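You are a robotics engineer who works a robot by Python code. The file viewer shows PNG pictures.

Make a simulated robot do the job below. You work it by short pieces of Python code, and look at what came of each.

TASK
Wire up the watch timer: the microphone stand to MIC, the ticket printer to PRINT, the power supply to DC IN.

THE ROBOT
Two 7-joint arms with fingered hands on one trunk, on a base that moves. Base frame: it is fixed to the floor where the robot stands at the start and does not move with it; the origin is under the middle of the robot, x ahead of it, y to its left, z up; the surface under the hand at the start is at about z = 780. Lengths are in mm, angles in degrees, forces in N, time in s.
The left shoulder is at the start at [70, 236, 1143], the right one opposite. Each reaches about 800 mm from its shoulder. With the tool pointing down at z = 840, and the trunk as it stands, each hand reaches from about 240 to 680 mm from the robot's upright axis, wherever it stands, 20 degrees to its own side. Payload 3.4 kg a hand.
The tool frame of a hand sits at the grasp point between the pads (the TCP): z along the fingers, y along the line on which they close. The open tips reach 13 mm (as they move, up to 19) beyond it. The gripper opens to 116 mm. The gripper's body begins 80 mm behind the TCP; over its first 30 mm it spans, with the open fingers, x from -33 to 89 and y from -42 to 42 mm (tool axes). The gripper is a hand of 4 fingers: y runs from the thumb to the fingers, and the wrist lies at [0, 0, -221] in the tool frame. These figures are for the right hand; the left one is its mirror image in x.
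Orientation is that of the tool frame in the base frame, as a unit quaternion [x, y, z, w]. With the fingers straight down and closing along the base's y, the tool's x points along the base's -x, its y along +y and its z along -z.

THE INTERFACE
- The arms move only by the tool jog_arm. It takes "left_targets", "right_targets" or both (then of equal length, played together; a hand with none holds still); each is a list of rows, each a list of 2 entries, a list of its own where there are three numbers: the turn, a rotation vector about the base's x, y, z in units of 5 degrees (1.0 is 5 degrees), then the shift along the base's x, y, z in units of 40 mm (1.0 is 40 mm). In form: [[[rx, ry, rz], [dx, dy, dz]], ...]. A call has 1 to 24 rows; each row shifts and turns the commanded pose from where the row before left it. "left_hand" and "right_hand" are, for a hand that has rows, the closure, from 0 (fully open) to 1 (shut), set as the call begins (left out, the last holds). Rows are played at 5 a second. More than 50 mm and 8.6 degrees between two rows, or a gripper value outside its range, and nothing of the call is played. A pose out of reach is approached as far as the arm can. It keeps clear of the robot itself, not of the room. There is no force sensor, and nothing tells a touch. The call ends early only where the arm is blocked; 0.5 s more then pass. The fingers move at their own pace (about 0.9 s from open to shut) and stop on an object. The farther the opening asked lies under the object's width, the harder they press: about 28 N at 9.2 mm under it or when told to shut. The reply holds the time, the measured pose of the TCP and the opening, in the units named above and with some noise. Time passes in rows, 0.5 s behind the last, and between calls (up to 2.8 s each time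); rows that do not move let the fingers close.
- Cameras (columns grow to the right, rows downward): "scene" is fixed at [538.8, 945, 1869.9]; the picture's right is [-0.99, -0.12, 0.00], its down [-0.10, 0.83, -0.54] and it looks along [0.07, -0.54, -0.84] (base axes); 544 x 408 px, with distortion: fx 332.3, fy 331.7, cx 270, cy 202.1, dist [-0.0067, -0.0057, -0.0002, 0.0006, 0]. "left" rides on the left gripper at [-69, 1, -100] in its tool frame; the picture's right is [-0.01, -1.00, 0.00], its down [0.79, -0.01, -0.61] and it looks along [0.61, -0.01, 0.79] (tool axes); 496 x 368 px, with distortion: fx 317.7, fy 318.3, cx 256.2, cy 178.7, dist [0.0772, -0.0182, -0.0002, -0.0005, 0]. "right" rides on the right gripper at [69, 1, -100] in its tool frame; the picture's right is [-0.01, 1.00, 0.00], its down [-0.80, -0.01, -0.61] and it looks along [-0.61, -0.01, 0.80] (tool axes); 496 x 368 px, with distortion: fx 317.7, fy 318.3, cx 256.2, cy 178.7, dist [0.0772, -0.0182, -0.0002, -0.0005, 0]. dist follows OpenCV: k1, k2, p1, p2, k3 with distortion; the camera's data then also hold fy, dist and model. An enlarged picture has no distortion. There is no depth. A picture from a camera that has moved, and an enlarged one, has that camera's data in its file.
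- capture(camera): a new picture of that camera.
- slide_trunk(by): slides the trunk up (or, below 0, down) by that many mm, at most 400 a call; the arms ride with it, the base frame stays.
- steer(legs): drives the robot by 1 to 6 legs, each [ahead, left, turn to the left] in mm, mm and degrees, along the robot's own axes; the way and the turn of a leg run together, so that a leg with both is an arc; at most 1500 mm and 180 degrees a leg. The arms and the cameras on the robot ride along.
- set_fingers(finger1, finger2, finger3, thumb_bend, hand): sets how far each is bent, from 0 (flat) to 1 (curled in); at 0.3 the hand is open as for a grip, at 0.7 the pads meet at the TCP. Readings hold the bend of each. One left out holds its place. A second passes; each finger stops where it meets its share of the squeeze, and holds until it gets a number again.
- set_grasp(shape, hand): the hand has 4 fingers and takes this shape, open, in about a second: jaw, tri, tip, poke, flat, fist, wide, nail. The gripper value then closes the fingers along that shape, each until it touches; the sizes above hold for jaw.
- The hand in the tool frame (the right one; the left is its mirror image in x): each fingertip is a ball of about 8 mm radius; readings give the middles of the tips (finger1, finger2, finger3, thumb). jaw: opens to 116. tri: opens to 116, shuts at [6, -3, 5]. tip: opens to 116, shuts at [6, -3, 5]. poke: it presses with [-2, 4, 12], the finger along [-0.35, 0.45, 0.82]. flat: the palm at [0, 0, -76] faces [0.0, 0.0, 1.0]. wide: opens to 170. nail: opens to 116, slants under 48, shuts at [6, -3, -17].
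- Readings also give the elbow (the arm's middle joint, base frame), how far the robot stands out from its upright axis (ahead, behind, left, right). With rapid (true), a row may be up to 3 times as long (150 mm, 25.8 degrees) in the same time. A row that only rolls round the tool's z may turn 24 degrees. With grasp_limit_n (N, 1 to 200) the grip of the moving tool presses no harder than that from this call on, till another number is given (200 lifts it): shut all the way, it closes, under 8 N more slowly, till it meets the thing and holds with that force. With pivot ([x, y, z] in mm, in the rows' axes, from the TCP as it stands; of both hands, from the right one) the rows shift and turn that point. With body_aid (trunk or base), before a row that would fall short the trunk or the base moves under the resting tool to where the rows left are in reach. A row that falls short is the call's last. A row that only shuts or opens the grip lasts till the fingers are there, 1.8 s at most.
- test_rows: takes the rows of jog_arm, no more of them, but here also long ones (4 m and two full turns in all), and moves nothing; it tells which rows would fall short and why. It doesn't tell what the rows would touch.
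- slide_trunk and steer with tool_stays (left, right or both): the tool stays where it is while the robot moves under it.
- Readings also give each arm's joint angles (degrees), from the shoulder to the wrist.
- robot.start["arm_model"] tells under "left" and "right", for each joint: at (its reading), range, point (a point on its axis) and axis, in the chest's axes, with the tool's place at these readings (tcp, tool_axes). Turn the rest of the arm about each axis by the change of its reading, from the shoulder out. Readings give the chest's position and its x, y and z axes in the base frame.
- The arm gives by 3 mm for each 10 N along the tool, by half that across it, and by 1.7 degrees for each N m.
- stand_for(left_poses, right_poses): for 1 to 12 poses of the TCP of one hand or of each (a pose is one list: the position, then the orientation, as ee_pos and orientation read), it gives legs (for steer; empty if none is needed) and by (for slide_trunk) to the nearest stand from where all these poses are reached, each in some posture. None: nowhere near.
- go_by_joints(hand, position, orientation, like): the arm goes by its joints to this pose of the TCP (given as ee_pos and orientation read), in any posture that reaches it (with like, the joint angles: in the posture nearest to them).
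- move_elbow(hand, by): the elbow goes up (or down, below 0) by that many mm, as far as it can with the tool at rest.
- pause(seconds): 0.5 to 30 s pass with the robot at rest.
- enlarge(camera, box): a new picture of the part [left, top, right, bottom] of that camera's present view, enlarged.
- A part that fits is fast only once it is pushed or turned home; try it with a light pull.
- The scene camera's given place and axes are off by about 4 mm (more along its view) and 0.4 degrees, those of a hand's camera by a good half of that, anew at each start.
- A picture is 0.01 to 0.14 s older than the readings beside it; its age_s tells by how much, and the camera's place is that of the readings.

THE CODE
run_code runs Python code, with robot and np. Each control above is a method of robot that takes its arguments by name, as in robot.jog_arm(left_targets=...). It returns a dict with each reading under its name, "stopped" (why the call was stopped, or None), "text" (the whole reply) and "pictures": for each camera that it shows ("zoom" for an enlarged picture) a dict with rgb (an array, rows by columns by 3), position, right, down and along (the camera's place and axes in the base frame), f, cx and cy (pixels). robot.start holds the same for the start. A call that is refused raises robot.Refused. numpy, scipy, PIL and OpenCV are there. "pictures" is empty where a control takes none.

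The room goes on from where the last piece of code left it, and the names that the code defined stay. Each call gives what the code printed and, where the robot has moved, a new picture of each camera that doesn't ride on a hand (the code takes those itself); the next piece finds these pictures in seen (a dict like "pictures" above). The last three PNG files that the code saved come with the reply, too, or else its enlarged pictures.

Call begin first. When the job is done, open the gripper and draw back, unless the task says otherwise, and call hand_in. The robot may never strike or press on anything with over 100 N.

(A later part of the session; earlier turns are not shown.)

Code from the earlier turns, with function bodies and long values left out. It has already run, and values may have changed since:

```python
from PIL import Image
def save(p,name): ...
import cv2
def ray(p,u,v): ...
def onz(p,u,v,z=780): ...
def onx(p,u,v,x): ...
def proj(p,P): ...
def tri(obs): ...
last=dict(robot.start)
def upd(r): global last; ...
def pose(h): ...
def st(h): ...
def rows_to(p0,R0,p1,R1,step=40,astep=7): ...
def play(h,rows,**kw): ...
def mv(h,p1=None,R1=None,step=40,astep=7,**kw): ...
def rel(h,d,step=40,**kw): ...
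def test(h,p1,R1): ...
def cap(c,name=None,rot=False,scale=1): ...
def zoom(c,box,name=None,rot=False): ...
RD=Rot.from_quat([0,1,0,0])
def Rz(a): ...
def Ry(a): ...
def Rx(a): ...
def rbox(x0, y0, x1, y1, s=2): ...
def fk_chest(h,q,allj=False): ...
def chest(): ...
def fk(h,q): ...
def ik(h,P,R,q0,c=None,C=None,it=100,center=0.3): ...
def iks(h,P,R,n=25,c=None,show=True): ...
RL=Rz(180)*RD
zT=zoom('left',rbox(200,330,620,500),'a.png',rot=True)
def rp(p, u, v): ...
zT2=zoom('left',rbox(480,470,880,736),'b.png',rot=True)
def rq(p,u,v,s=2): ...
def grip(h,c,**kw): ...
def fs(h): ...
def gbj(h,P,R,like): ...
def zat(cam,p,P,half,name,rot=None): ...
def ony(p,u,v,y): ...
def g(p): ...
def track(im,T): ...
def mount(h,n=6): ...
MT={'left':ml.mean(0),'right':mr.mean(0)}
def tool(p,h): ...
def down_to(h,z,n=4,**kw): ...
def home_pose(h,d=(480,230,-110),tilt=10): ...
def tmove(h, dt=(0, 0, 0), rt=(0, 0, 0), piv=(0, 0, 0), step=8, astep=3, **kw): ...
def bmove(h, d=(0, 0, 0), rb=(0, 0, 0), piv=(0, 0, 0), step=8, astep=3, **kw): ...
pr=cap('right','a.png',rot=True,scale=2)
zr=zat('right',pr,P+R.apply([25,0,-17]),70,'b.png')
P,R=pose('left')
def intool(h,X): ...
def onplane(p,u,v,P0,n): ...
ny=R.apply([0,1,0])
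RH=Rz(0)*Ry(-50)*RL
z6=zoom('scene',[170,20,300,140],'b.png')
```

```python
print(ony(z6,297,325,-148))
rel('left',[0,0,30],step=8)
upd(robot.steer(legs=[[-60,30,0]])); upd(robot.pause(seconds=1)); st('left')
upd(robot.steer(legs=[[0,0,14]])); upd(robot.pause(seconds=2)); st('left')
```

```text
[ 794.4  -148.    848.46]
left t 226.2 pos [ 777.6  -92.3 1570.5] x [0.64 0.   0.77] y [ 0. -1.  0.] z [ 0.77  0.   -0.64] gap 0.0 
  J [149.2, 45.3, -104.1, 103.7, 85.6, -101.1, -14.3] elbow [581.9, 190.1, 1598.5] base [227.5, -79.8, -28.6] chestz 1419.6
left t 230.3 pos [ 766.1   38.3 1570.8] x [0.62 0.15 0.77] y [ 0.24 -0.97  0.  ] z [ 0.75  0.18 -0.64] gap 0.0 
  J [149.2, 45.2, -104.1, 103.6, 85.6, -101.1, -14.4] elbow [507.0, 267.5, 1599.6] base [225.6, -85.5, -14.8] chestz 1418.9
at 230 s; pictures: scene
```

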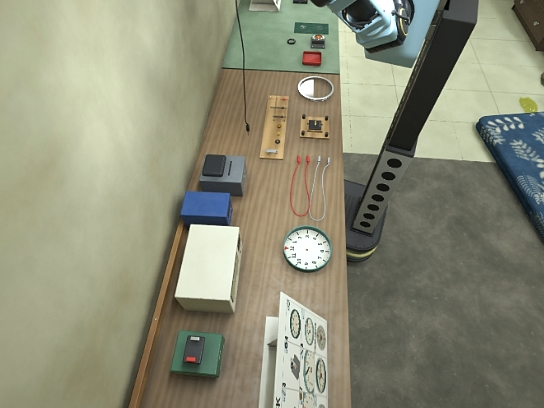

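```python
upd(robot.steer(legs=[[-90,0,0]])); upd(robot.pause(seconds=1))
upd(robot.steer(legs=[[0,0,15]])); upd(robot.pause(seconds=1)); st('left')
upd(robot.steer(legs=[[0,120,0]])); upd(robot.pause(seconds=4)); st('left')
z6=zoom('scene',[190,60,350,260],'a.png')
```

```text
left t 239.4 pos [ 633.3  198.  1570. ] x [0.56 0.31 0.77] y [ 0.48 -0.87  0.  ] z [ 0.67  0.37 -0.64] gap 0.0 
  J [149.0, 45.3, -104.2, 103.7, 85.5, -101.0, -14.3] elbow [321.7, 353.3, 1599.9] base [143.8, -60.5, 0.4] chestz 1419.7
left t 245.8 pos [ 631.6  318.  1569.1] x [0.56 0.31 0.77] y [ 0.49 -0.87 -0.  ] z [ 0.67  0.37 -0.64] gap 0.0 
  J [149.0, 45.3, -104.2, 103.7, 85.5, -101.0, -14.3] elbow [323.2, 473.0, 1598.4] base [139.1, 59.8, 0.5] chestz 1419.5
at 246 s; pictures: scene, a.png
```

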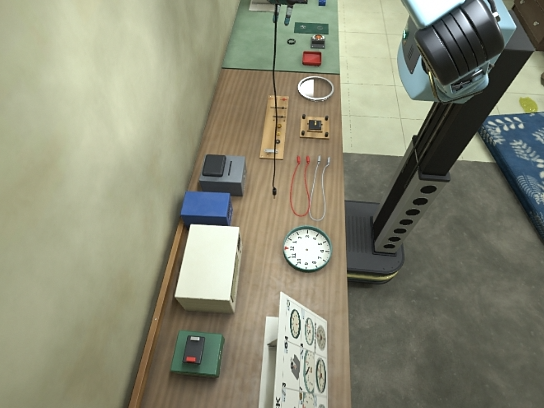

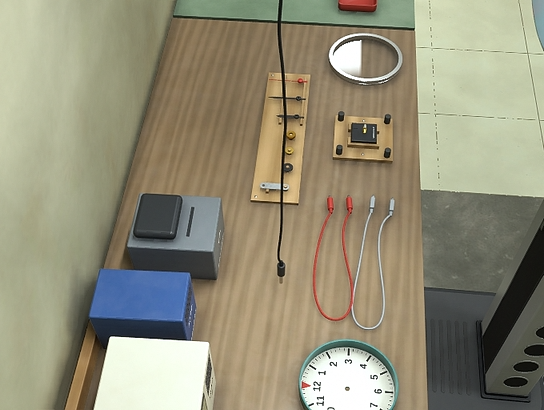

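```python
mv('left',[645,318,1480],Rz(15)*Ry(-38)*RL,step=12,astep=3)
mv('left',[650,370,1400],Rz(8)*Ry(-25)*RL,step=10,astep=3)
z6=zoom('scene',[210,130,330,260],'a.png')
mv('left',[650,450,1300],Rz(2)*Ry(-10)*RL,step=12,astep=3)
mv('left',[650,500,1230],Rz(2)*RL,step=12,astep=3); st('left')
z6=zoom('scene',[210,130,330,260],'b.png')
```

```text
left t 257.3 pos [ 649.1  501.1 1230.3] x [1.   0.03 0.  ] y [ 0.03 -1.    0.  ] z [ 0.  0. -1.] gap 0.0 
  J [112.9, 64.0, -116.2, 78.4, 100.7, -86.5, -76.9] elbow [343.3, 530.9, 1463.8] base [139.1, 59.8, 0.5] chestz 1421.0
at 258 s; pictures: scene, a.png, b.png
```

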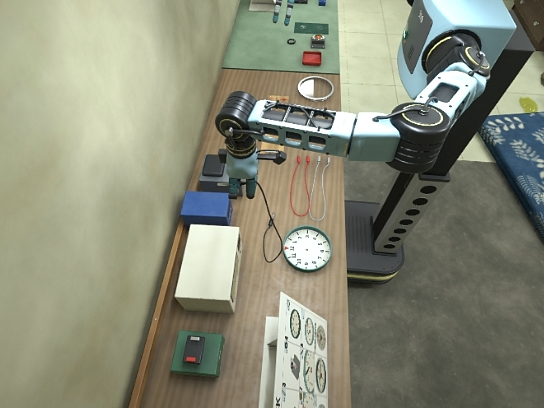

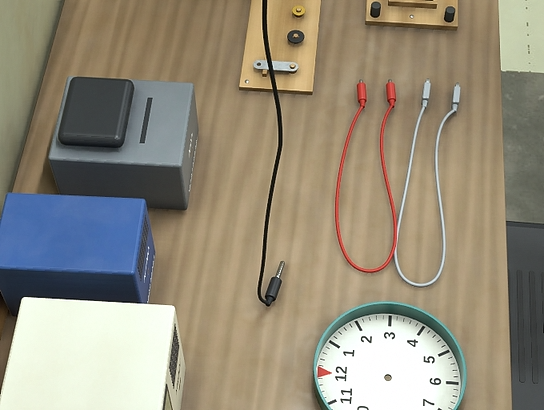

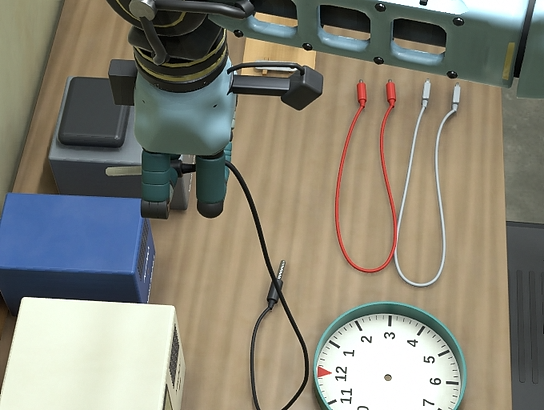

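```python
mv('left',[660,560,1090],Rz(2)*RL,step=15,astep=3); st('left')
upd(robot.steer(legs=[[100,400,0]],tool_stays='left')); upd(robot.pause(seconds=1)); st('left'); st('right')
z=zoom('left',rbox(280,120,680,520),'c.png',rot=True)
```

```text
left t 260.4 pos [ 661.6  559.7 1087.6] x [ 1.    0.03 -0.  ] y [ 0.03 -1.    0.  ] z [-0. -0. -1.] gap 0.0 
  J [92.4, 57.4, -119.0, 57.8, 106.4, -68.1, -91.9] elbow [374.8, 512.7, 1420.6] base [139.1, 59.8, 0.5] chestz 1424.7
left t 270.3 pos [ 661.9  559.5 1088.3] x [1.   0.03 0.  ] y [ 0.03 -1.    0.  ] z [ 0.  0. -1.] gap 0.0 
  J [97.4, 29.8, -118.5, 105.6, 89.6, -64.4, -14.5] elbow [554.9, 816.2, 1441.8] base [234.7, 463.7, 0.5] chestz 1422.4
right t 270.3 pos [ 721.4  237.8 1305.5] x [-0.98 -0.   -0.18] y [-0.  1. -0.] z [ 0.18 -0.   -0.98] gap 116.2 
  J [100.4, 56.4, -84.2, 108.8, 91.8, -95.6, -37.5] elbow [479.8, 15.0, 1458.4] base [234.7, 463.7, 0.5] chestz 1422.4
at 270 s; pictures: scene, c.png
```

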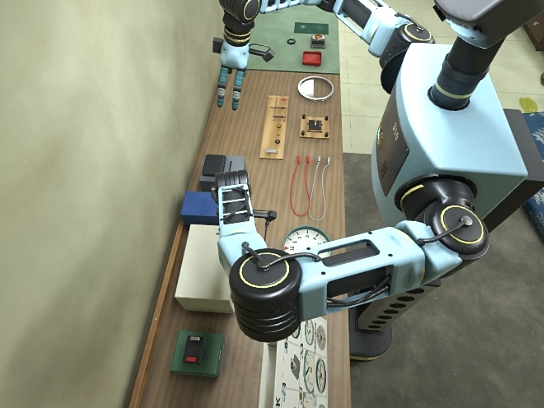

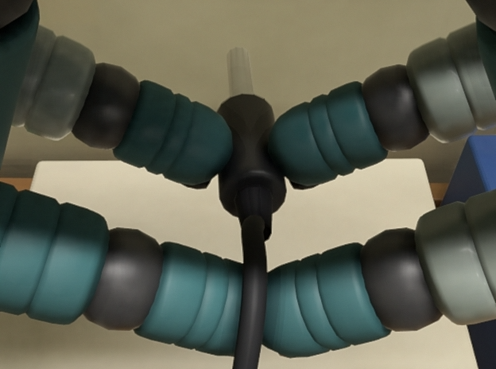

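```python
def look_pose(h,cam,target):
    d=np.array(target,float)-cam; yaw=np.degrees(np.arctan2(d[1],d[0])); el=np.degrees(np.arctan2(-d[2],np.hypot(d[0],d[1])))
    R=Rz(yaw)*Ry(-(90-el-37.45))*(RL if h=='left' else RD)
    return np.array(cam,float)-R.apply(MT[h][:3]),R
def segd(a,b,c,d,n=30):
    t=np.linspace(0,1,n)[:,None];A=a+(b-a)*t;B=c+(d-c)*np.linspace(0,1,120)[:,None]
    return np.sqrt(((A[:,None]-B[None])**2).sum(-1)).min()
SG=(np.array([547,681,1044.]),np.array([531,1100,1044.]))
def clear(h,q=None):
    if q is None:q=last[h+'_joint angles']
    c,C=chest();P,M,pts,_=fk_chest(h,q,True);pts=pts@C.T+c;P=c+C@P;M=C@M
    cam=P+M@(MT[h][:3]*[1.15,0,1.08])
    return dict(upper=round(segd(pts[1],pts[3],*SG)),elbow=round(segd(pts[3],pts[3],*SG)),fore=round(segd(pts[3],pts[5],*SG)),hand=round(segd(pts[5],P,*SG)),cam=round(segd(cam,cam,*SG)))
Pv,Rv=look_pose('right',[600,270,920],[695,568,830]);print(Pv)
test('right',Pv,Rv); print(ik('right',Pv,Rv,last['right_joint angles']))
print(clear('left'))
```

```text
[635.87 379.21 880.65]
every row is in reach
right fingertips at the last pose, as now bent (base frame): [[568.0, 389.0, 865.0], [577.0, 418.0, 888.0], [703.0, 378.0, 888.0], [694.0, 349.0, 865.0]]
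(array([  37.05,   41.86,  -88.26,   85.27,   73.54,  -22.37, -126.43]), np.float64(1.1053954995671236e-15), np.float64(45.56563017468683), array([ 445.22,   65.06, 1244.75]))
{'upper': 395, 'elbow': 397, 'fore': 312, 'hand': 172, 'cam': 200}
at 270 s; pictures: scene
```

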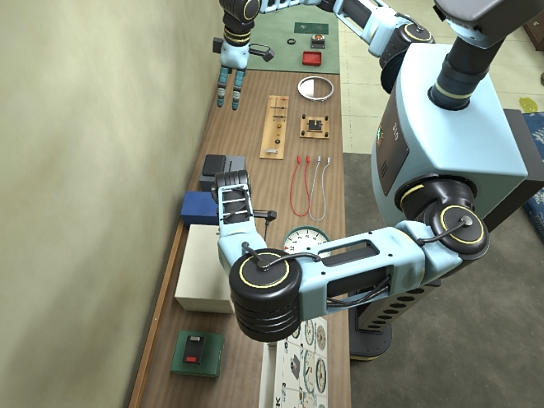

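```python
mv('right',Pv+[0,-40,100],Rv); mv('right',Pv,Rv,step=20); st('right')
pr=cap('right','a.png',rot=True,scale=2)
zr=zat('right',pr,[698,568,816],60,'b.png')
```

```text
right t 276.1 pos [634.6 381.  879.3] x [-0.24 -0.76 -0.6 ] y [-0.95  0.3   0.  ] z [ 0.18  0.57 -0.8 ] gap 116.2 
  J [51.4, 40.0, -109.3, 85.4, 76.0, -12.1, -116.6] elbow [481.0, 71.8, 1275.7] base [234.7, 463.7, 0.5] chestz 1422.7
at 276 s; pictures: scene, a.png, b.png
```

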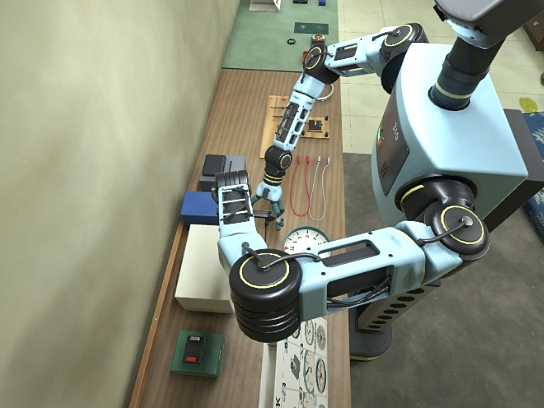

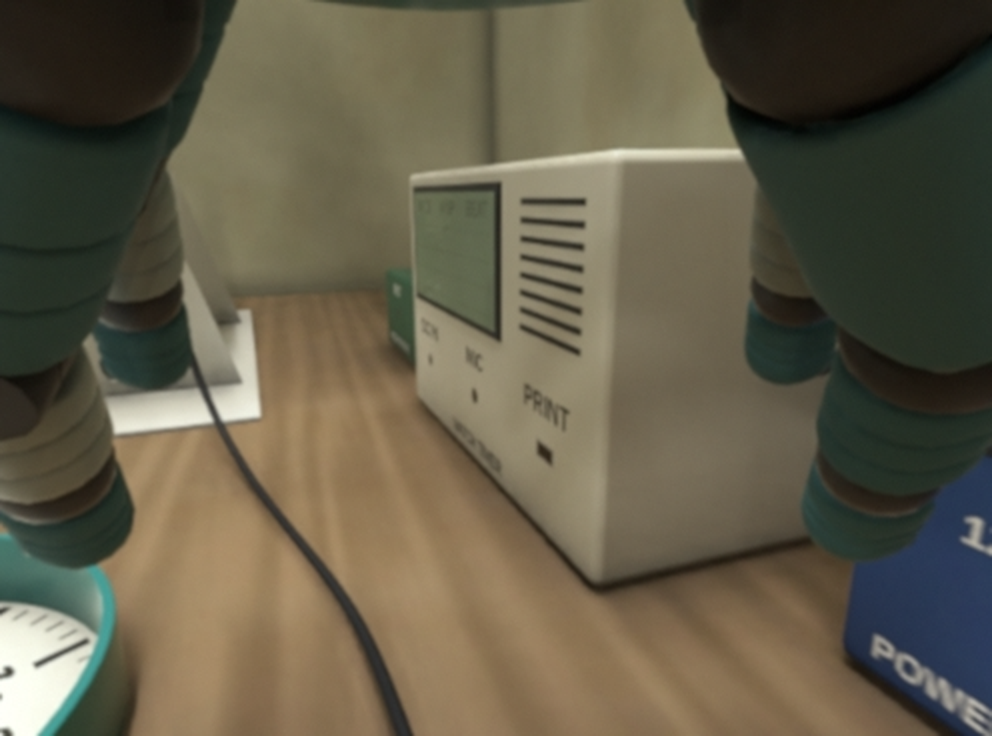

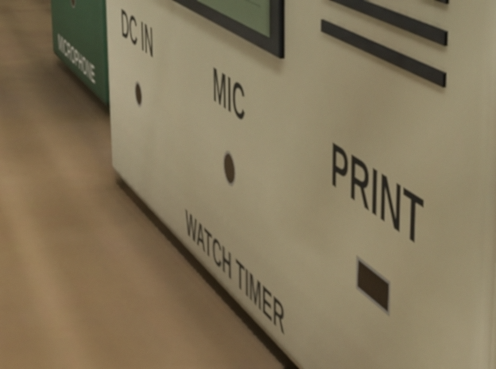

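```python
MIC,e=tri([rp(zT,246,205),rp(zT2,258,232),rp(zr,229.5,168)]);print(MIC,e)
DC,e=tri([rp(zT,86,207),rp(zT2,90,131),rp(zr,138.5,94)]);print(DC,e)
PRN,e=tri([rp(zT,404,202),rp(zT2,456,349),rp(zr,373,285)]);print(PRN,e)
print('yaw',np.degrees(np.arctan2((PRN-DC)[0],(DC-PRN)[1])))
print('timer top',onplane(*rq(pr,620,150),MIC,np.array([1,0.04,0])))
print('gussets',onz(*rq(pr,241,382),784),onz(*rq(pr,241,321),784),'foot',onz(*rq(pr,261,414),784),onz(*rq(pr,251,310),784))
print('gusset edge',ony(*rq(pr,186,262),745))
```

```text
[694.29 569.88 819.61] [0.93, 0.72, 0.45]
[690.48 648.78 820.1 ] [1.03, 0.84, 0.34]
[698.74 490.58 819.01] [0.66, 0.51, 0.32]
yaw 2.987633413752489
timer top [699.32 444.33 930.84]
gussets [572.99 765.53 784.  ] [ 566.35 1018.2   784.  ] foot [587.09 684.37 784.  ] [ 575.77 1087.81  784.  ]
gusset edge [549.44 745.   875.33]
at 276 s; pictures: none, as the robot has not moved
```

```python
RI=Rz(-1)*Ry(-8)*RL
mv('left',[600,560,960],RI,step=15); print(clear('left')); st('left')
mv('left',[590,563,870],RI,step=15); print(clear('left')); st('left')
pr=cap('right','a.png',rot=True,scale=2)
P,R=pose('left')
zr=zat('right',pr,P+R.apply([40,0,-15]),50,'b.png')
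pl=cap('left','c.png',rot=True,scale=2)
```

```text
{'upper': 321, 'elbow': 321, 'fore': 183, 'hand': 127, 'cam': 127}
left t 279.4 pos [598.7 561.  960.4] x [ 0.99 -0.01  0.14] y [-0.01 -1.   -0.  ] z [ 0.14 -0.   -0.99] gap 0.0 
  J [80.0, 26.8, -127.2, 108.8, 54.3, -55.8, 7.7] elbow [550.9, 804.7, 1363.9] base [234.7, 463.7, 0.5] chestz 1426.1
{'upper': 254, 'elbow': 254, 'fore': 115, 'hand': 120, 'cam': 149}
left t 281.3 pos [591.3 562.5 870.5] x [ 0.99 -0.01  0.14] y [-0.01 -1.   -0.  ] z [ 0.14  0.   -0.99] gap 0.0 
  J [66.1, 22.9, -126.4, 93.9, 46.5, -50.5, 6.4] elbow [537.1, 783.0, 1295.6] base [234.7, 463.7, 0.5] chestz 1418.8
at 281 s; pictures: scene, a.png, b.png, c.png
```

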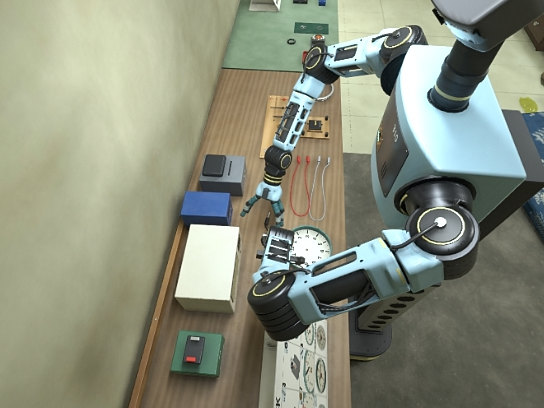

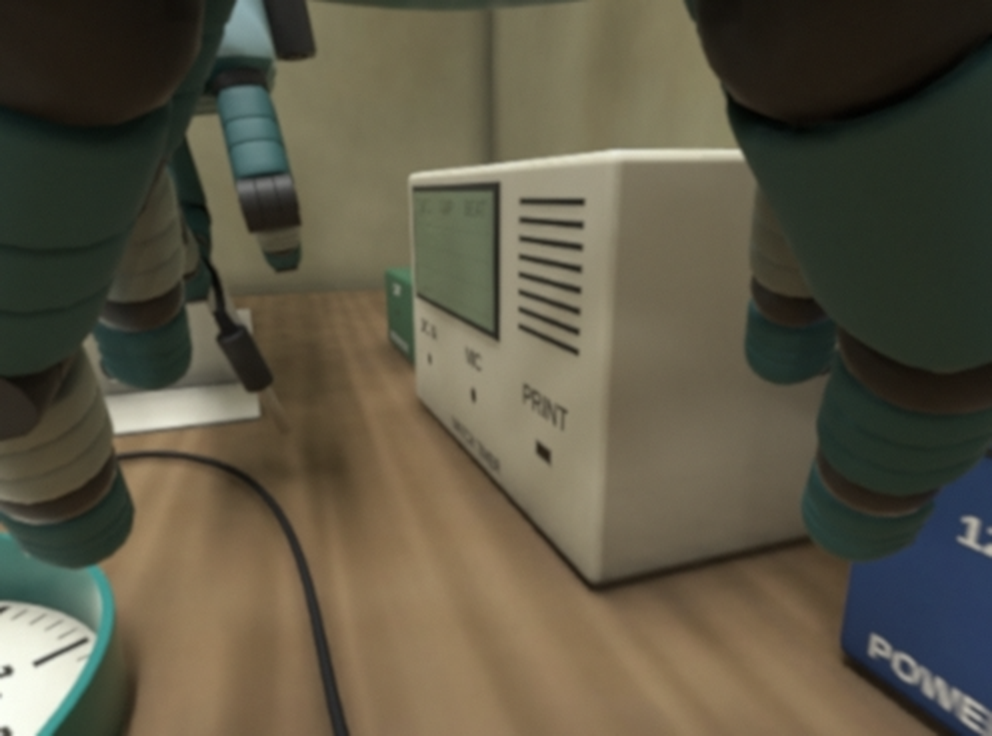

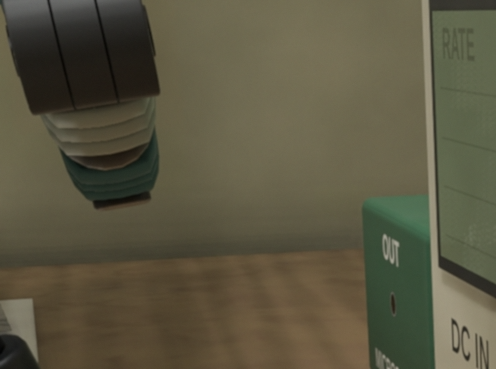

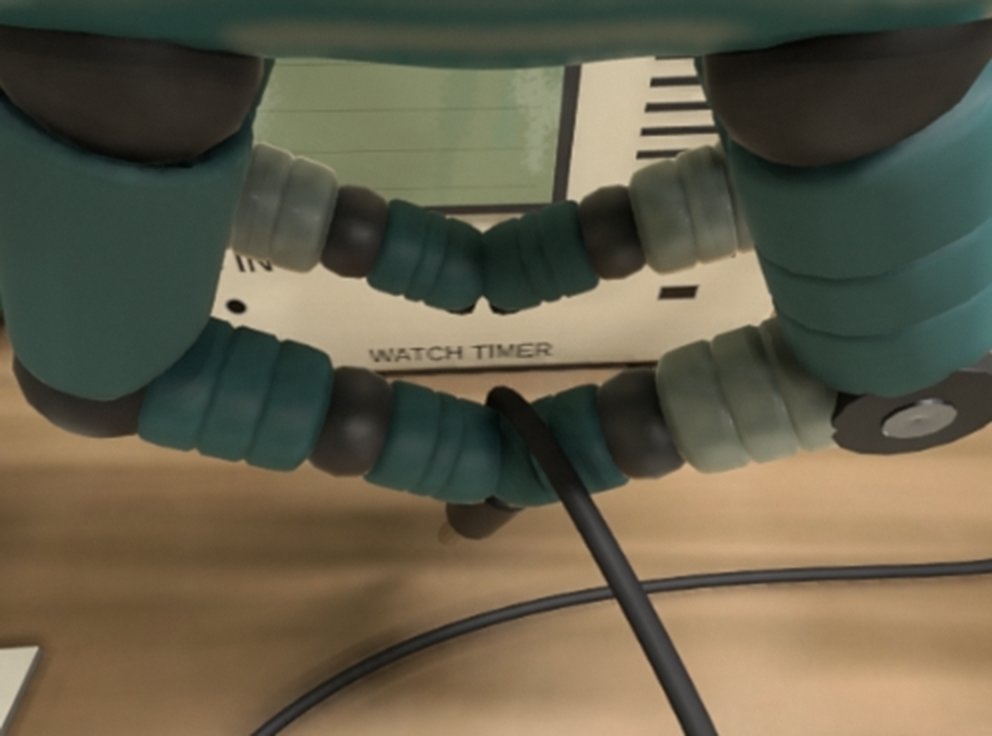

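```python
rel('left',[-8,0,-25],step=5); rel('left',[-12,0,-30],step=5); rel('left',[-5,0,-22],step=5); st('left'); print(clear('left'))
pr=cap('right','a.png',rot=True,scale=2)
pl=cap('left','c.png',rot=True,scale=2)
```

```text
left t 286.1 pos [566.1 562.7 791.6] x [ 0.99 -0.01  0.14] y [-0.01 -1.   -0.  ] z [ 0.14 -0.   -0.99] gap 0.0 
  J [51.6, 17.9, -124.1, 77.3, 39.2, -44.8, 5.4] elbow [507.5, 761.3, 1240.2] base [234.7, 463.7, 0.5] chestz 1420.9
{'upper': 202, 'elbow': 202, 'fore': 73, 'hand': 124, 'cam': 208}
at 286 s; pictures: scene, a.png, c.png
```

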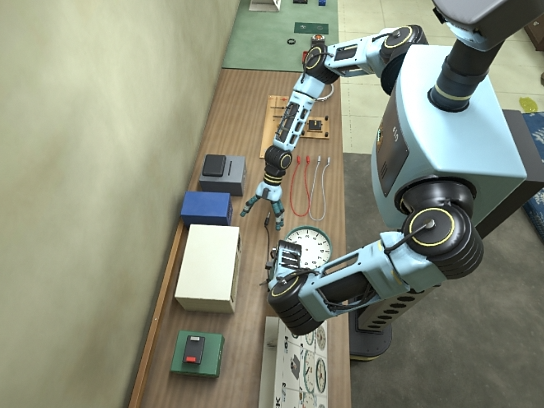

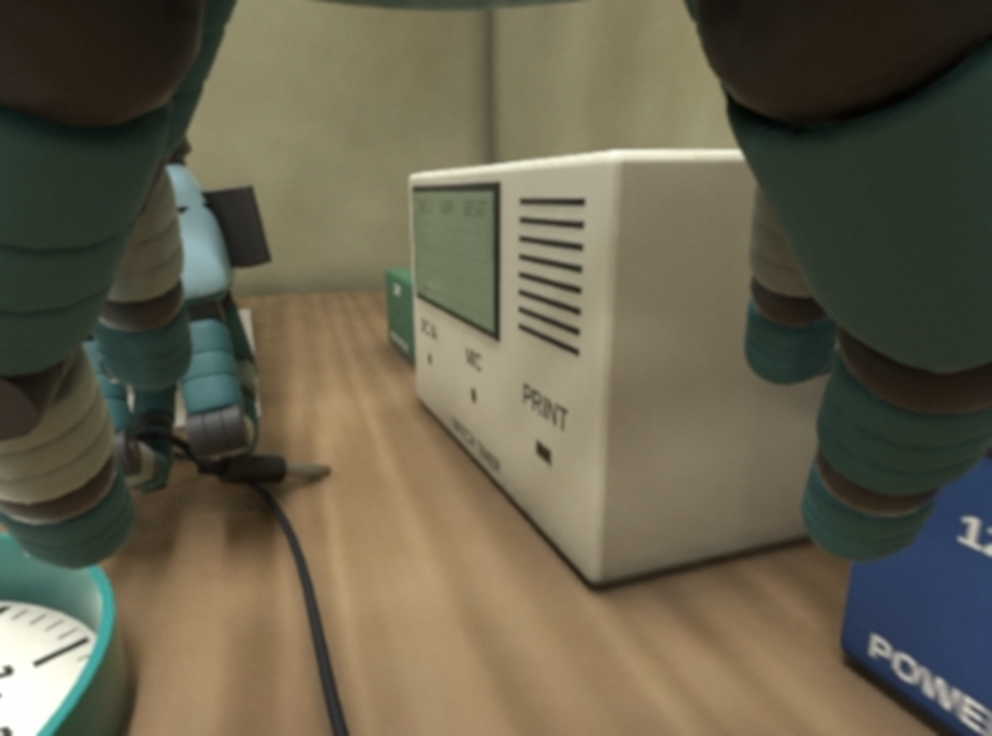

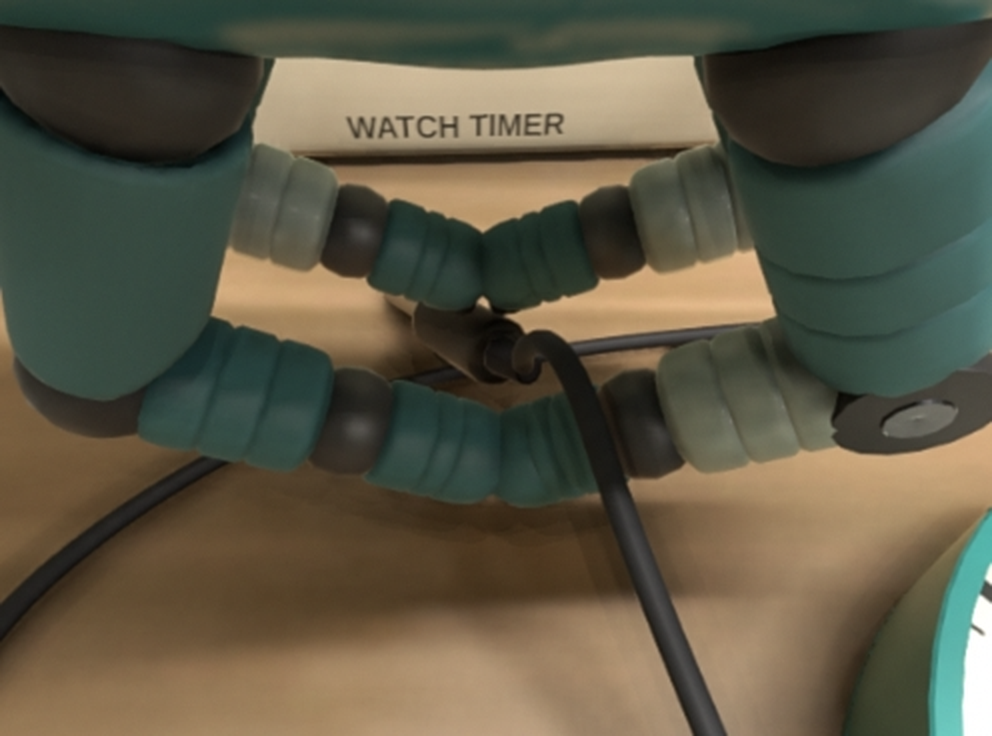

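```python
rel('left',[25,-5,0],step=6)
grip('left',0.62); upd(robot.pause(seconds=0.7)); fs('left')
rel('left',[0,-10,110],step=12); st('left'); print(clear('left'))
pl=cap('left','c.png',rot=True,scale=2)
upd(robot.steer(legs=[[0,-200,0]],tool_stays='both')); upd(robot.pause(seconds=1)); st('left'); st('right'); print(clear('left'))
pr=cap('right','a.png',rot=True,scale=2)
```

```text
left nail gap 44.3 bend [0.59, 0.59, 0.59, 0.48] tips [[-19.2, 26.4, -15.6], [19.5, 27.4, -15.1], [19.0, -27.6, -15.1], [-18.9, -26.4, -14.3]]
left t 291.7 pos [591.4 545.1 901.8] x [ 0.99 -0.02  0.14] y [-0.02 -1.   -0.  ] z [ 0.14 -0.   -0.99] gap 44.7 
  J [66.7, 24.5, -121.4, 99.1, 47.3, -56.6, 4.8] elbow [535.4, 793.6, 1303.2] base [234.7, 463.7, 0.5] chestz 1421.2
{'upper': 261, 'elbow': 261, 'fore': 145, 'hand': 137, 'cam': 149}
left t 297.2 pos [592.7 551.6 903.3] x [ 0.99 -0.02  0.14] y [-0.02 -1.    0.  ] z [ 0.14 -0.   -0.99] gap 44.7 
  J [74.7, 56.6, -132.3, 106.2, 45.5, -39.7, -14.9] elbow [463.0, 720.4, 1356.3] base [234.1, 265.9, 0.5] chestz 1420.5
right t 297.2 pos [635.1 385.5 878.8] x [-0.25 -0.77 -0.59] y [-0.95  0.3   0.  ] z [ 0.18  0.57 -0.8 ] gap 116.2 
  J [42.2, 8.7, -96.5, 66.8, 47.9, -26.0, -90.6] elbow [491.3, 23.0, 1215.0] base [234.1, 265.9, 0.5] chestz 1420.5
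{'upper': 323, 'elbow': 323, 'fore': 150, 'hand': 131, 'cam': 144}
at 297 s; pictures: scene, c.png, a.png
```

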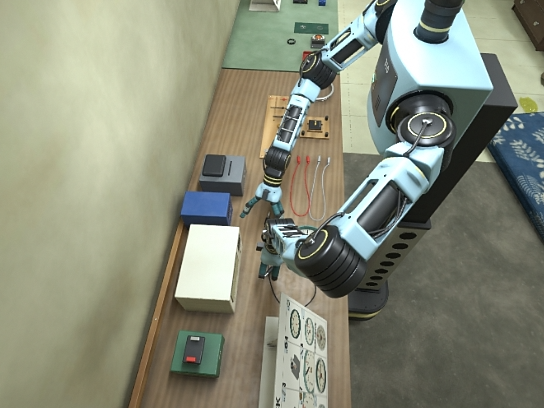

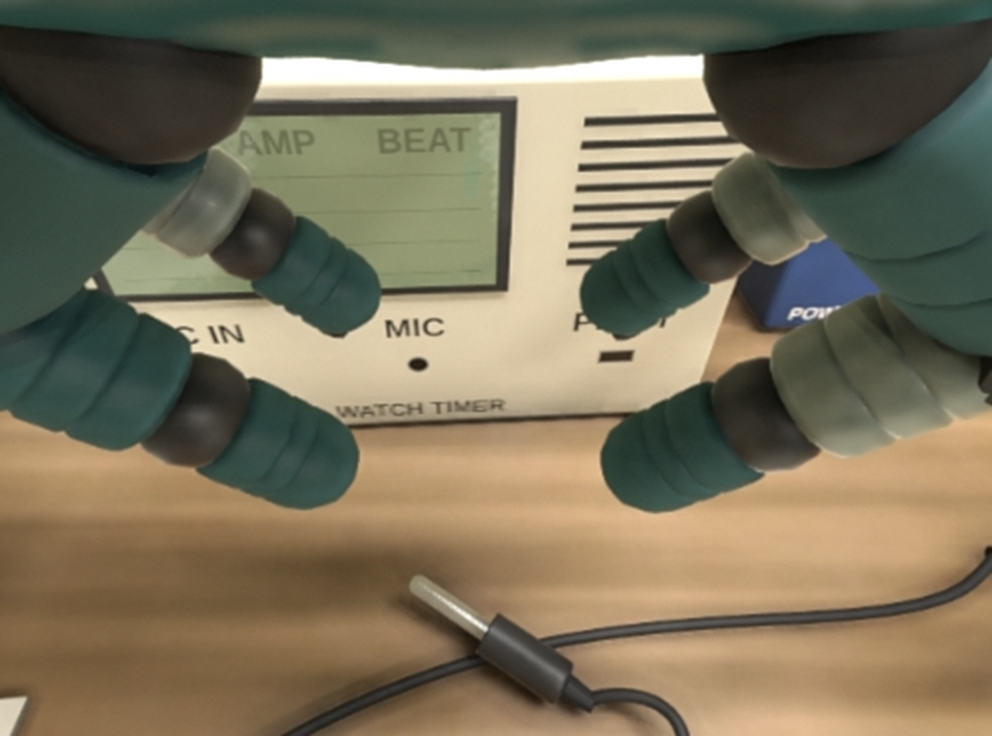

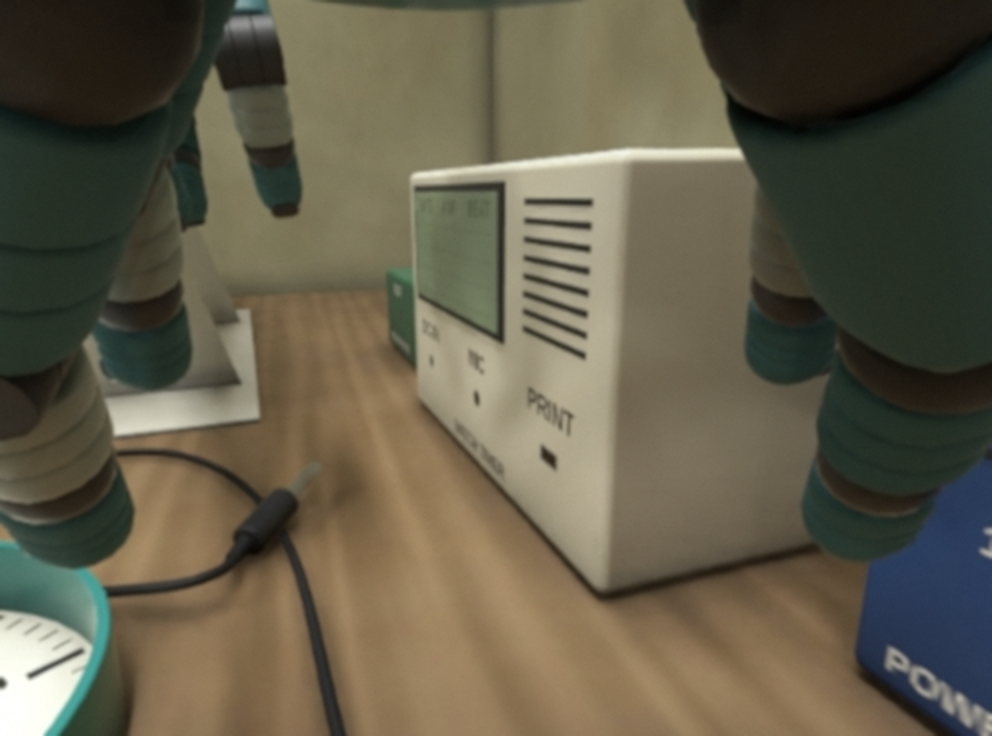

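```python
def sf(h,far=None,near=None,n=1):
    kw={}
    F,N=(('finger2','finger3'),('finger1','thumb_bend'))
    if far is not None: kw.update({k:far for k in F})
    if near is not None: kw.update({k:near for k in N})
    r=upd(robot.set_fingers(hand=h,**kw)); return r
r=sf('left',far=0.58); fs('left'); print(r['text'][:300])
for i in range(2): upd(robot.pause(seconds=1)); fs('left')
cap('left','a.png',rot=True)
for b in [0.62,0.66,0.70,0.6]:
    sf('left',far=b); fs('left'); upd(robot.pause(seconds=1)); fs('left')
pl=cap('left','b.png',rot=True)
pr=cap('right','c.png',rot=True,scale=2)
```

```text
left fingers gap 39.5 bend [0.59, 0.63, 0.62, 0.48] tips [[-18.8, 26.4, -13.9], [19.1, 20.1, 0.7], [19.1, -19.9, 0.8], [-18.9, -26.4, -14.3]]
time_s: 299.4
left_ee_pos: [592.7, 550.2, 903.5]
left_orientation: [0.998, -0.011, 0.068, 0.001]
left_finger_gap: 39.5
left_shape: fingers
left_bend: [0.59, 0.63, 0.62, 0.48]
left_fingertips: [[-18.8, 26.4, -13.9], [19.1, 20.1, 0.7], [19.1, -19.9, 0.8], [-18.9, -26.4, -14.3]]
left_joint angles: [74.
left fingers gap 39.5 bend [0.59, 0.57, 0.57, 0.48] tips [[-18.8, 26.4, -13.9], [18.4, 26.9, 5.3], [19.0, -27.3, 4.2], [-18.9, -26.4, -14.3]]
left fingers gap 39.5 bend [0.59, 0.57, 0.57, 0.48] tips [[-18.8, 26.4, -13.9], [18.4, 26.9, 5.3], [19.0, -27.3, 4.2], [-18.9, -26.4, -14.3]]
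left fingers gap 39.5 bend [0.59, 0.62, 0.62, 0.48] tips [[-18.8, 26.4, -13.9], [18.9, 19.6, 4.9], [19.2, -19.9, 4.5], [-18.9, -26.4, -14.3]]
left fingers gap 39.5 bend [0.59, 0.62, 0.62, 0.48] tips [[-18.8, 26.4, -13.9], [18.9, 19.6, 4.9], [19.2, -19.9, 4.5], [-18.9, -26.4, -14.3]]
left fingers gap 39.5 bend [0.59, 0.66, 0.66, 0.48] tips [[-18.8, 26.4, -13.9], [18.8, 13.9, 4.2], [19.6, -13.7, 3.4], [-18.9, -26.4, -14.3]]
left fingers gap 39.5 bend [0.59, 0.66, 0.66, 0.48] tips [[-18.8, 26.4, -13.9], [18.8, 13.9, 4.2], [19.6, -13.7, 3.4], [-18.9, -26.4, -14.3]]
left fingers gap 39.5 bend [0.59, 0.7, 0.7, 0.48] tips [[-18.8, 26.4, -13.9], [19.4, 7.6, 4.8], [19.0, -7.4, 3.5], [-18.9, -26.4, -14.3]]
left fingers gap 39.5 bend [0.59, 0.7, 0.7, 0.48] tips [[-18.8, 26.4, -13.9], [19.4, 7.6, 4.8], [19.0, -7.4, 3.5], [-18.9, -26.4, -14.3]]
left fingers gap 39.5 bend [0.59, 0.61, 0.61, 0.48] tips [[-18.8, 26.4, -13.9], [19.3, 23.0, 5.4], [19.1, -21.7, 4.3], [-18.9, -26.4, -14.3]]
left fingers gap 39.5 bend [0.59, 0.6, 0.6, 0.48] tips [[-18.8, 26.4, -13.9], [19.3, 23.0, 5.4], [18.5, -22.8, 4.9], [-18.9, -26.4, -14.3]]
at 309 s; pictures: scene, a.png, b.png, c.png
```

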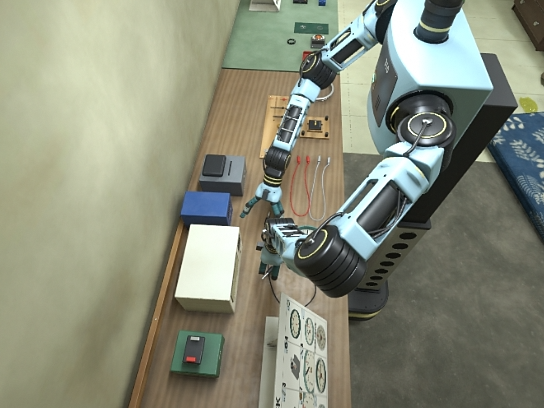

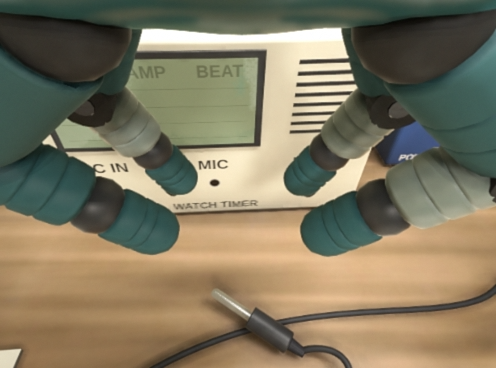

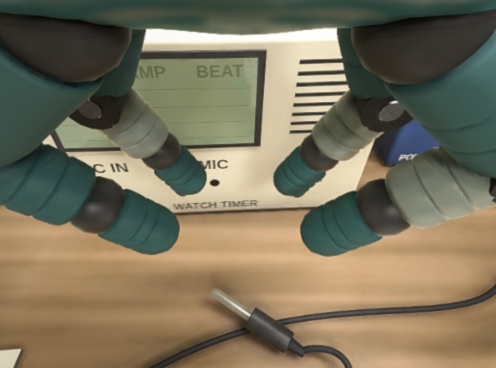

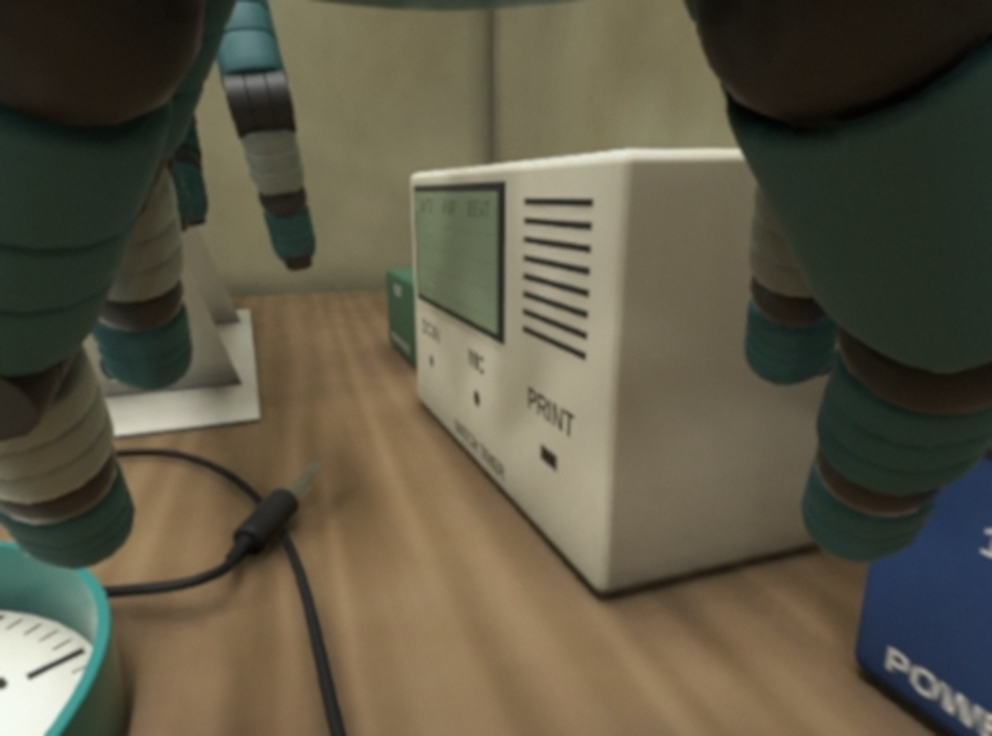

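```python
def grid(name,p,rot=True,scale=2,step=50):
    a=np.asarray(p['rgb']).astype(np.uint8)
    if rot:a=a[::-1,::-1]
    im=cv2.resize(np.ascontiguousarray(a),None,fx=scale,fy=scale,interpolation=cv2.INTER_CUBIC)
    Image.fromarray(im).save(name)
zl=zoom('left',rbox(380,540,640,736),'a.png',rot=True)
zr=zoom('right',rbox(190,440,360,568),'b.png',rot=True)
```

```text
at 309 s; pictures: a.png, b.png
```

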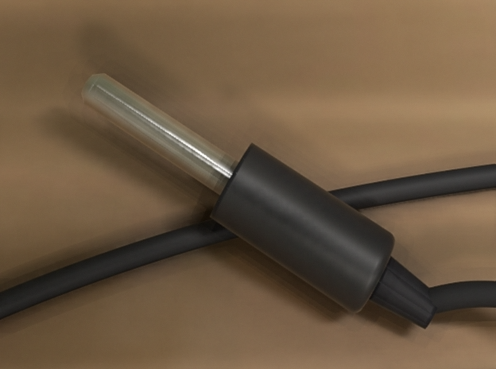

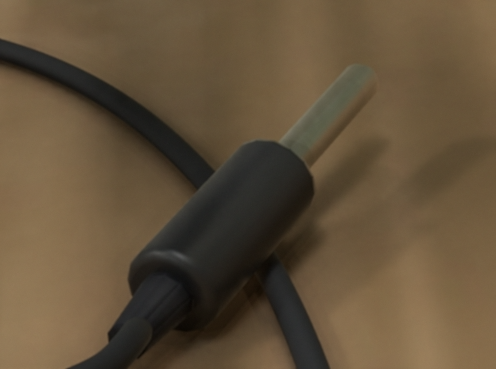

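```python
tip,e1=tri([rp(zl,91,85),rp(zr,364,76)]); rear,e2=tri([rp(zl,375,276),rp(zr,163,292)]); fr,e3=tri([rp(zl,232,182),rp(zr,280,174)])
print(tip,e1,fr,e3,rear,e2); d=tip-rear; print(np.linalg.norm(d),np.degrees(np.arctan2(d[1],d[0])),np.degrees(np.arcsin(d[2]/np.linalg.norm(d))))
rel('right',[0,-90,20],step=20)
def base_R(h): return RL if h=='left' else RD
def farpt(h): return np.array([19 if h=='left' else -19,0,4.7])
def grasp_pose(h,G,yaw,tilt):
    R=Rz(yaw)*Ry(-tilt)*base_R(h); return np.array(G,float)-R.apply(farpt(h)),R
d/=np.linalg.norm(d); yaw=np.degrees(np.arctan2(d[1],d[0]))
G=rear+d*11
Pg,Rg=grasp_pose('left',G+[0,0,35],yaw,18)
mv('left',Pg+[0,0,50],Rg,step=20); mv('left',Pg,Rg,step=10); st('left'); print(clear('left'))
zl=zoom('left',rbox(280,200,680,600),'a.png',rot=True)
pr=cap('right','c.png',rot=True,scale=2)
```

```text
[612.47 567.46 796.18] [0.93, 0.93] [597.63 543.71 791.93] [0.45, 0.45] [582.27 520.95 788.25] [1.8, 1.8]
56.02401417512824 57.00542039996561 8.1363304985945
left t 315.3 pos [577.9 514.3 822.1] x [0.51 0.8  0.31] y [ 0.84 -0.54 -0.  ] z [ 0.17  0.26 -0.95] gap 39.5 
  J [46.5, 38.4, -111.7, 88.4, 29.4, -60.6, 51.9] elbow [464.4, 654.5, 1254.0] base [234.1, 265.8, 0.5] chestz 1421.1
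{'upper': 227, 'elbow': 227, 'fore': 167, 'hand': 219, 'cam': 297}
at 315 s; pictures: scene, a.png, c.png
```

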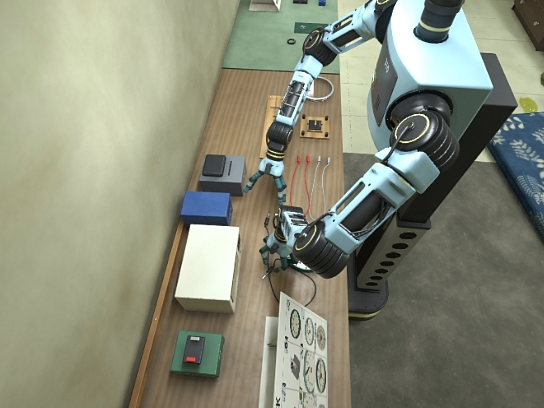

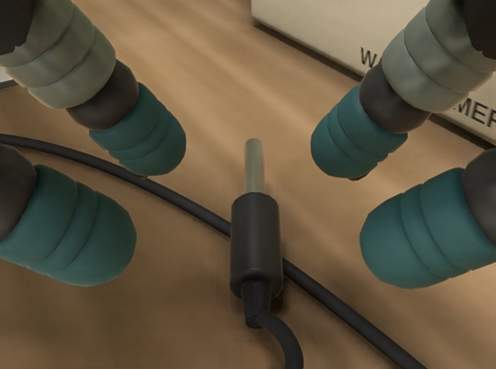

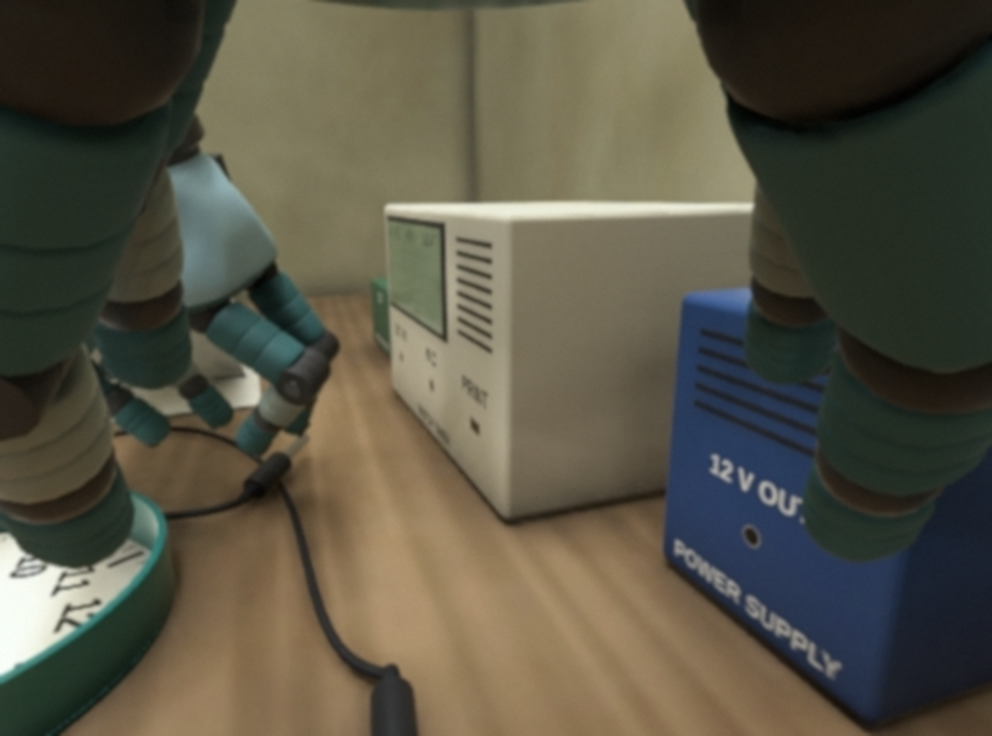

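```python
def farw(h):
    P,R=pose(h); return P+R.apply(farpt(h))
sf('left',far=0.62)
tmove('left',[0,2,0]); rel('left',[0,0,-20],step=7); rel('left',[0,0,793.5-farw('left')[2]],step=4,grasp_limit_n=8); print(farw('left')); fs('left')
zl=zoom('left',rbox(280,160,680,560),'a.png',rot=True)
sf('left',far=0.68); fs('left')
zl=zoom('left',rbox(280,160,680,560),'b.png',rot=True)
```

```text
[588.34 529.23 794.22]
left fingers gap 39.5 bend [0.59, 0.62, 0.62, 0.48] tips [[-18.8, 26.4, -13.9], [18.5, 19.6, 5.1], [18.9, -20.1, 3.5], [-18.9, -26.4, -14.3]]
left fingers gap 39.5 bend [0.59, 0.67, 0.66, 0.48] tips [[-18.8, 26.4, -13.9], [18.6, 12.0, 3.9], [19.0, -12.3, 5.9], [-18.9, -26.4, -14.3]]
at 320 s; pictures: scene, a.png, b.png
```

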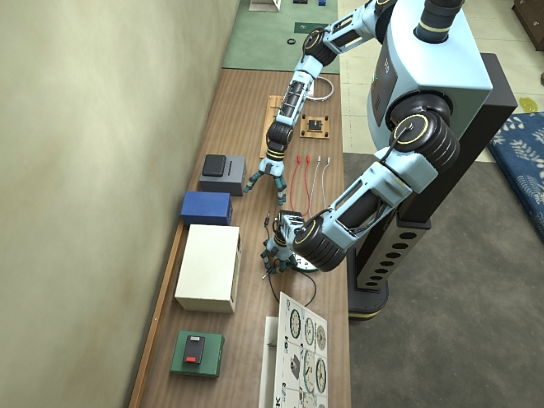

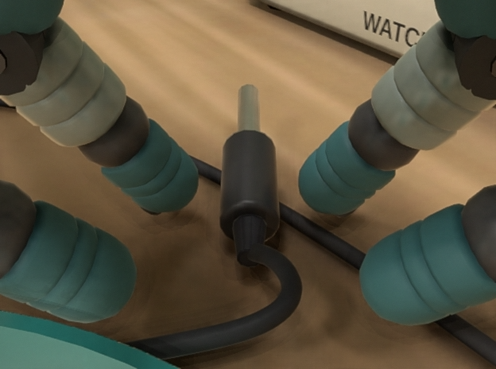

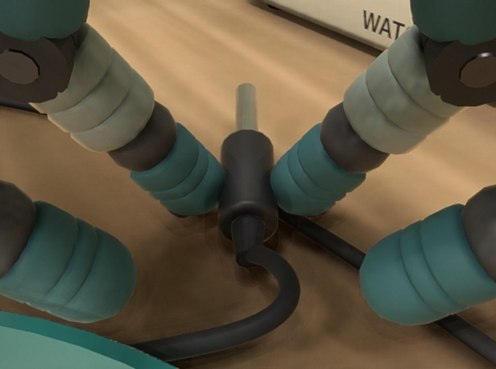

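```python
rel('left',[0,0,10],step=4)
Pg,Rg=grasp_pose('left',[620,560,803],3,18)
mv('left',Pg,Rg,step=10,astep=5); st('left'); print(clear('left')); fs('left')
zl=zoom('left',rbox(280,160,680,560),'a.png',rot=True)
pr=cap('right'); zr=zat('right',pr,[630,560,800],42,'b.png')
```

```text
left t 324.2 pos [600.6 559.3 799.7] x [0.95 0.05 0.3 ] y [ 0.05 -1.   -0.  ] z [ 0.3   0.02 -0.95] gap 39.5 
  J [52.0, 45.4, -124.2, 83.3, 15.9, -31.0, 12.2] elbow [459.1, 681.9, 1281.1] base [234.1, 265.8, 0.5] chestz 1421.6
{'upper': 252, 'elbow': 252, 'fore': 105, 'hand': 130, 'cam': 215}
left fingers gap 39.5 bend [0.59, 0.67, 0.66, 0.48] tips [[-18.8, 26.4, -13.9], [19.6, 12.1, 5.2], [19.4, -13.0, 5.7], [-18.9, -26.4, -14.3]]
at 324 s; pictures: scene, a.png, b.png
```

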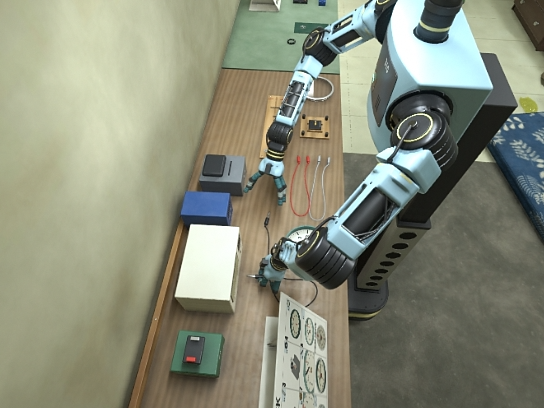

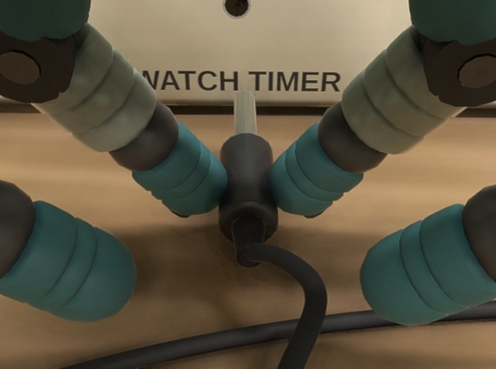

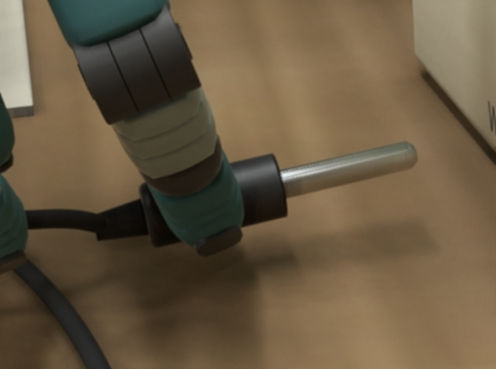

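```python
rel('left',[0,0,793-farw('left')[2]],step=4); print(farw('left'))
sf('left',far=0.62)
zl=zoom('left',rbox(280,160,680,560),'a.png',rot=True)
zr=zat('right',pr,[630,560,795],42,'b.png')
```

```text
[620.41 559.73 791.33]
at 326 s; pictures: scene, a.png, b.png
```

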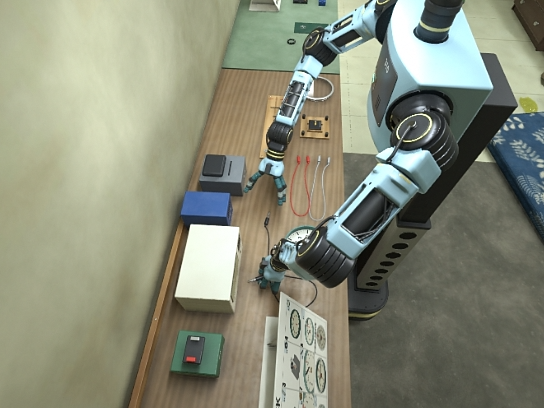

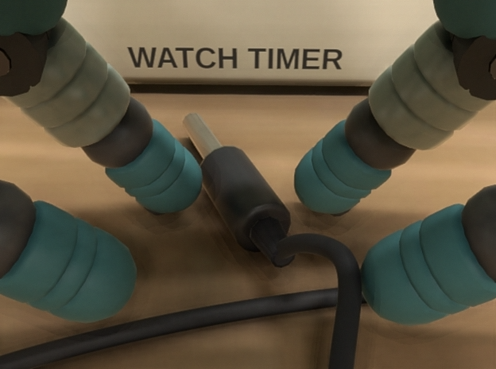

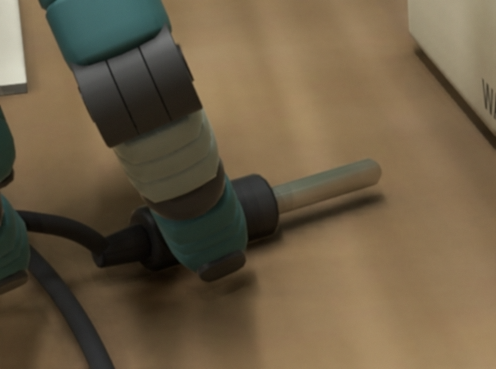

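```python
def plugpose(p,tipuv,rearuv,z=788):
    a=onz(*rp(p,*tipuv),z);b=onz(*rp(p,*rearuv),z);d=a-b
    return a,b,np.degrees(np.arctan2(d[1],d[0])),np.linalg.norm(d)
a,b,yaw,L=plugpose(zl,(191,119),(263,228));print(a,b,yaw,L,farw('left'))
# where the camera sees the middle between the two tips
print('tipmid',intool('left',onplane(*rp(zl,248.5,181),farw('left'),pose('left')[1].apply([0,0,1]))))
d=(a-b)/L; G=b+d*9; G[2]=farw('left')[2]
Pg,Rg=grasp_pose('left',G,yaw,18)
mv('left',Pg,Rg,step=5,astep=4)
for i in range(3):
    rel('left',[0,0,-1.5]); print(farw('left'))
zl=zoom('left',rbox(280,160,680,560),'a.png',rot=True)
pr=cap('right');zr=zat('right',pr,[630,560,795],42,'b.png')
```

```text
[659.54 578.25 788.  ] [609.18 555.3  788.  ] 24.49950545562932 55.33504284673431 [620.51 560.03 791.33]
tipmid [20.49  0.84  4.7 ]
[616.45 559.41 792.4 ]
[617.35 559.31 791.1 ]
[616.44 558.82 789.74]
at 330 s; pictures: scene, a.png, b.png
```

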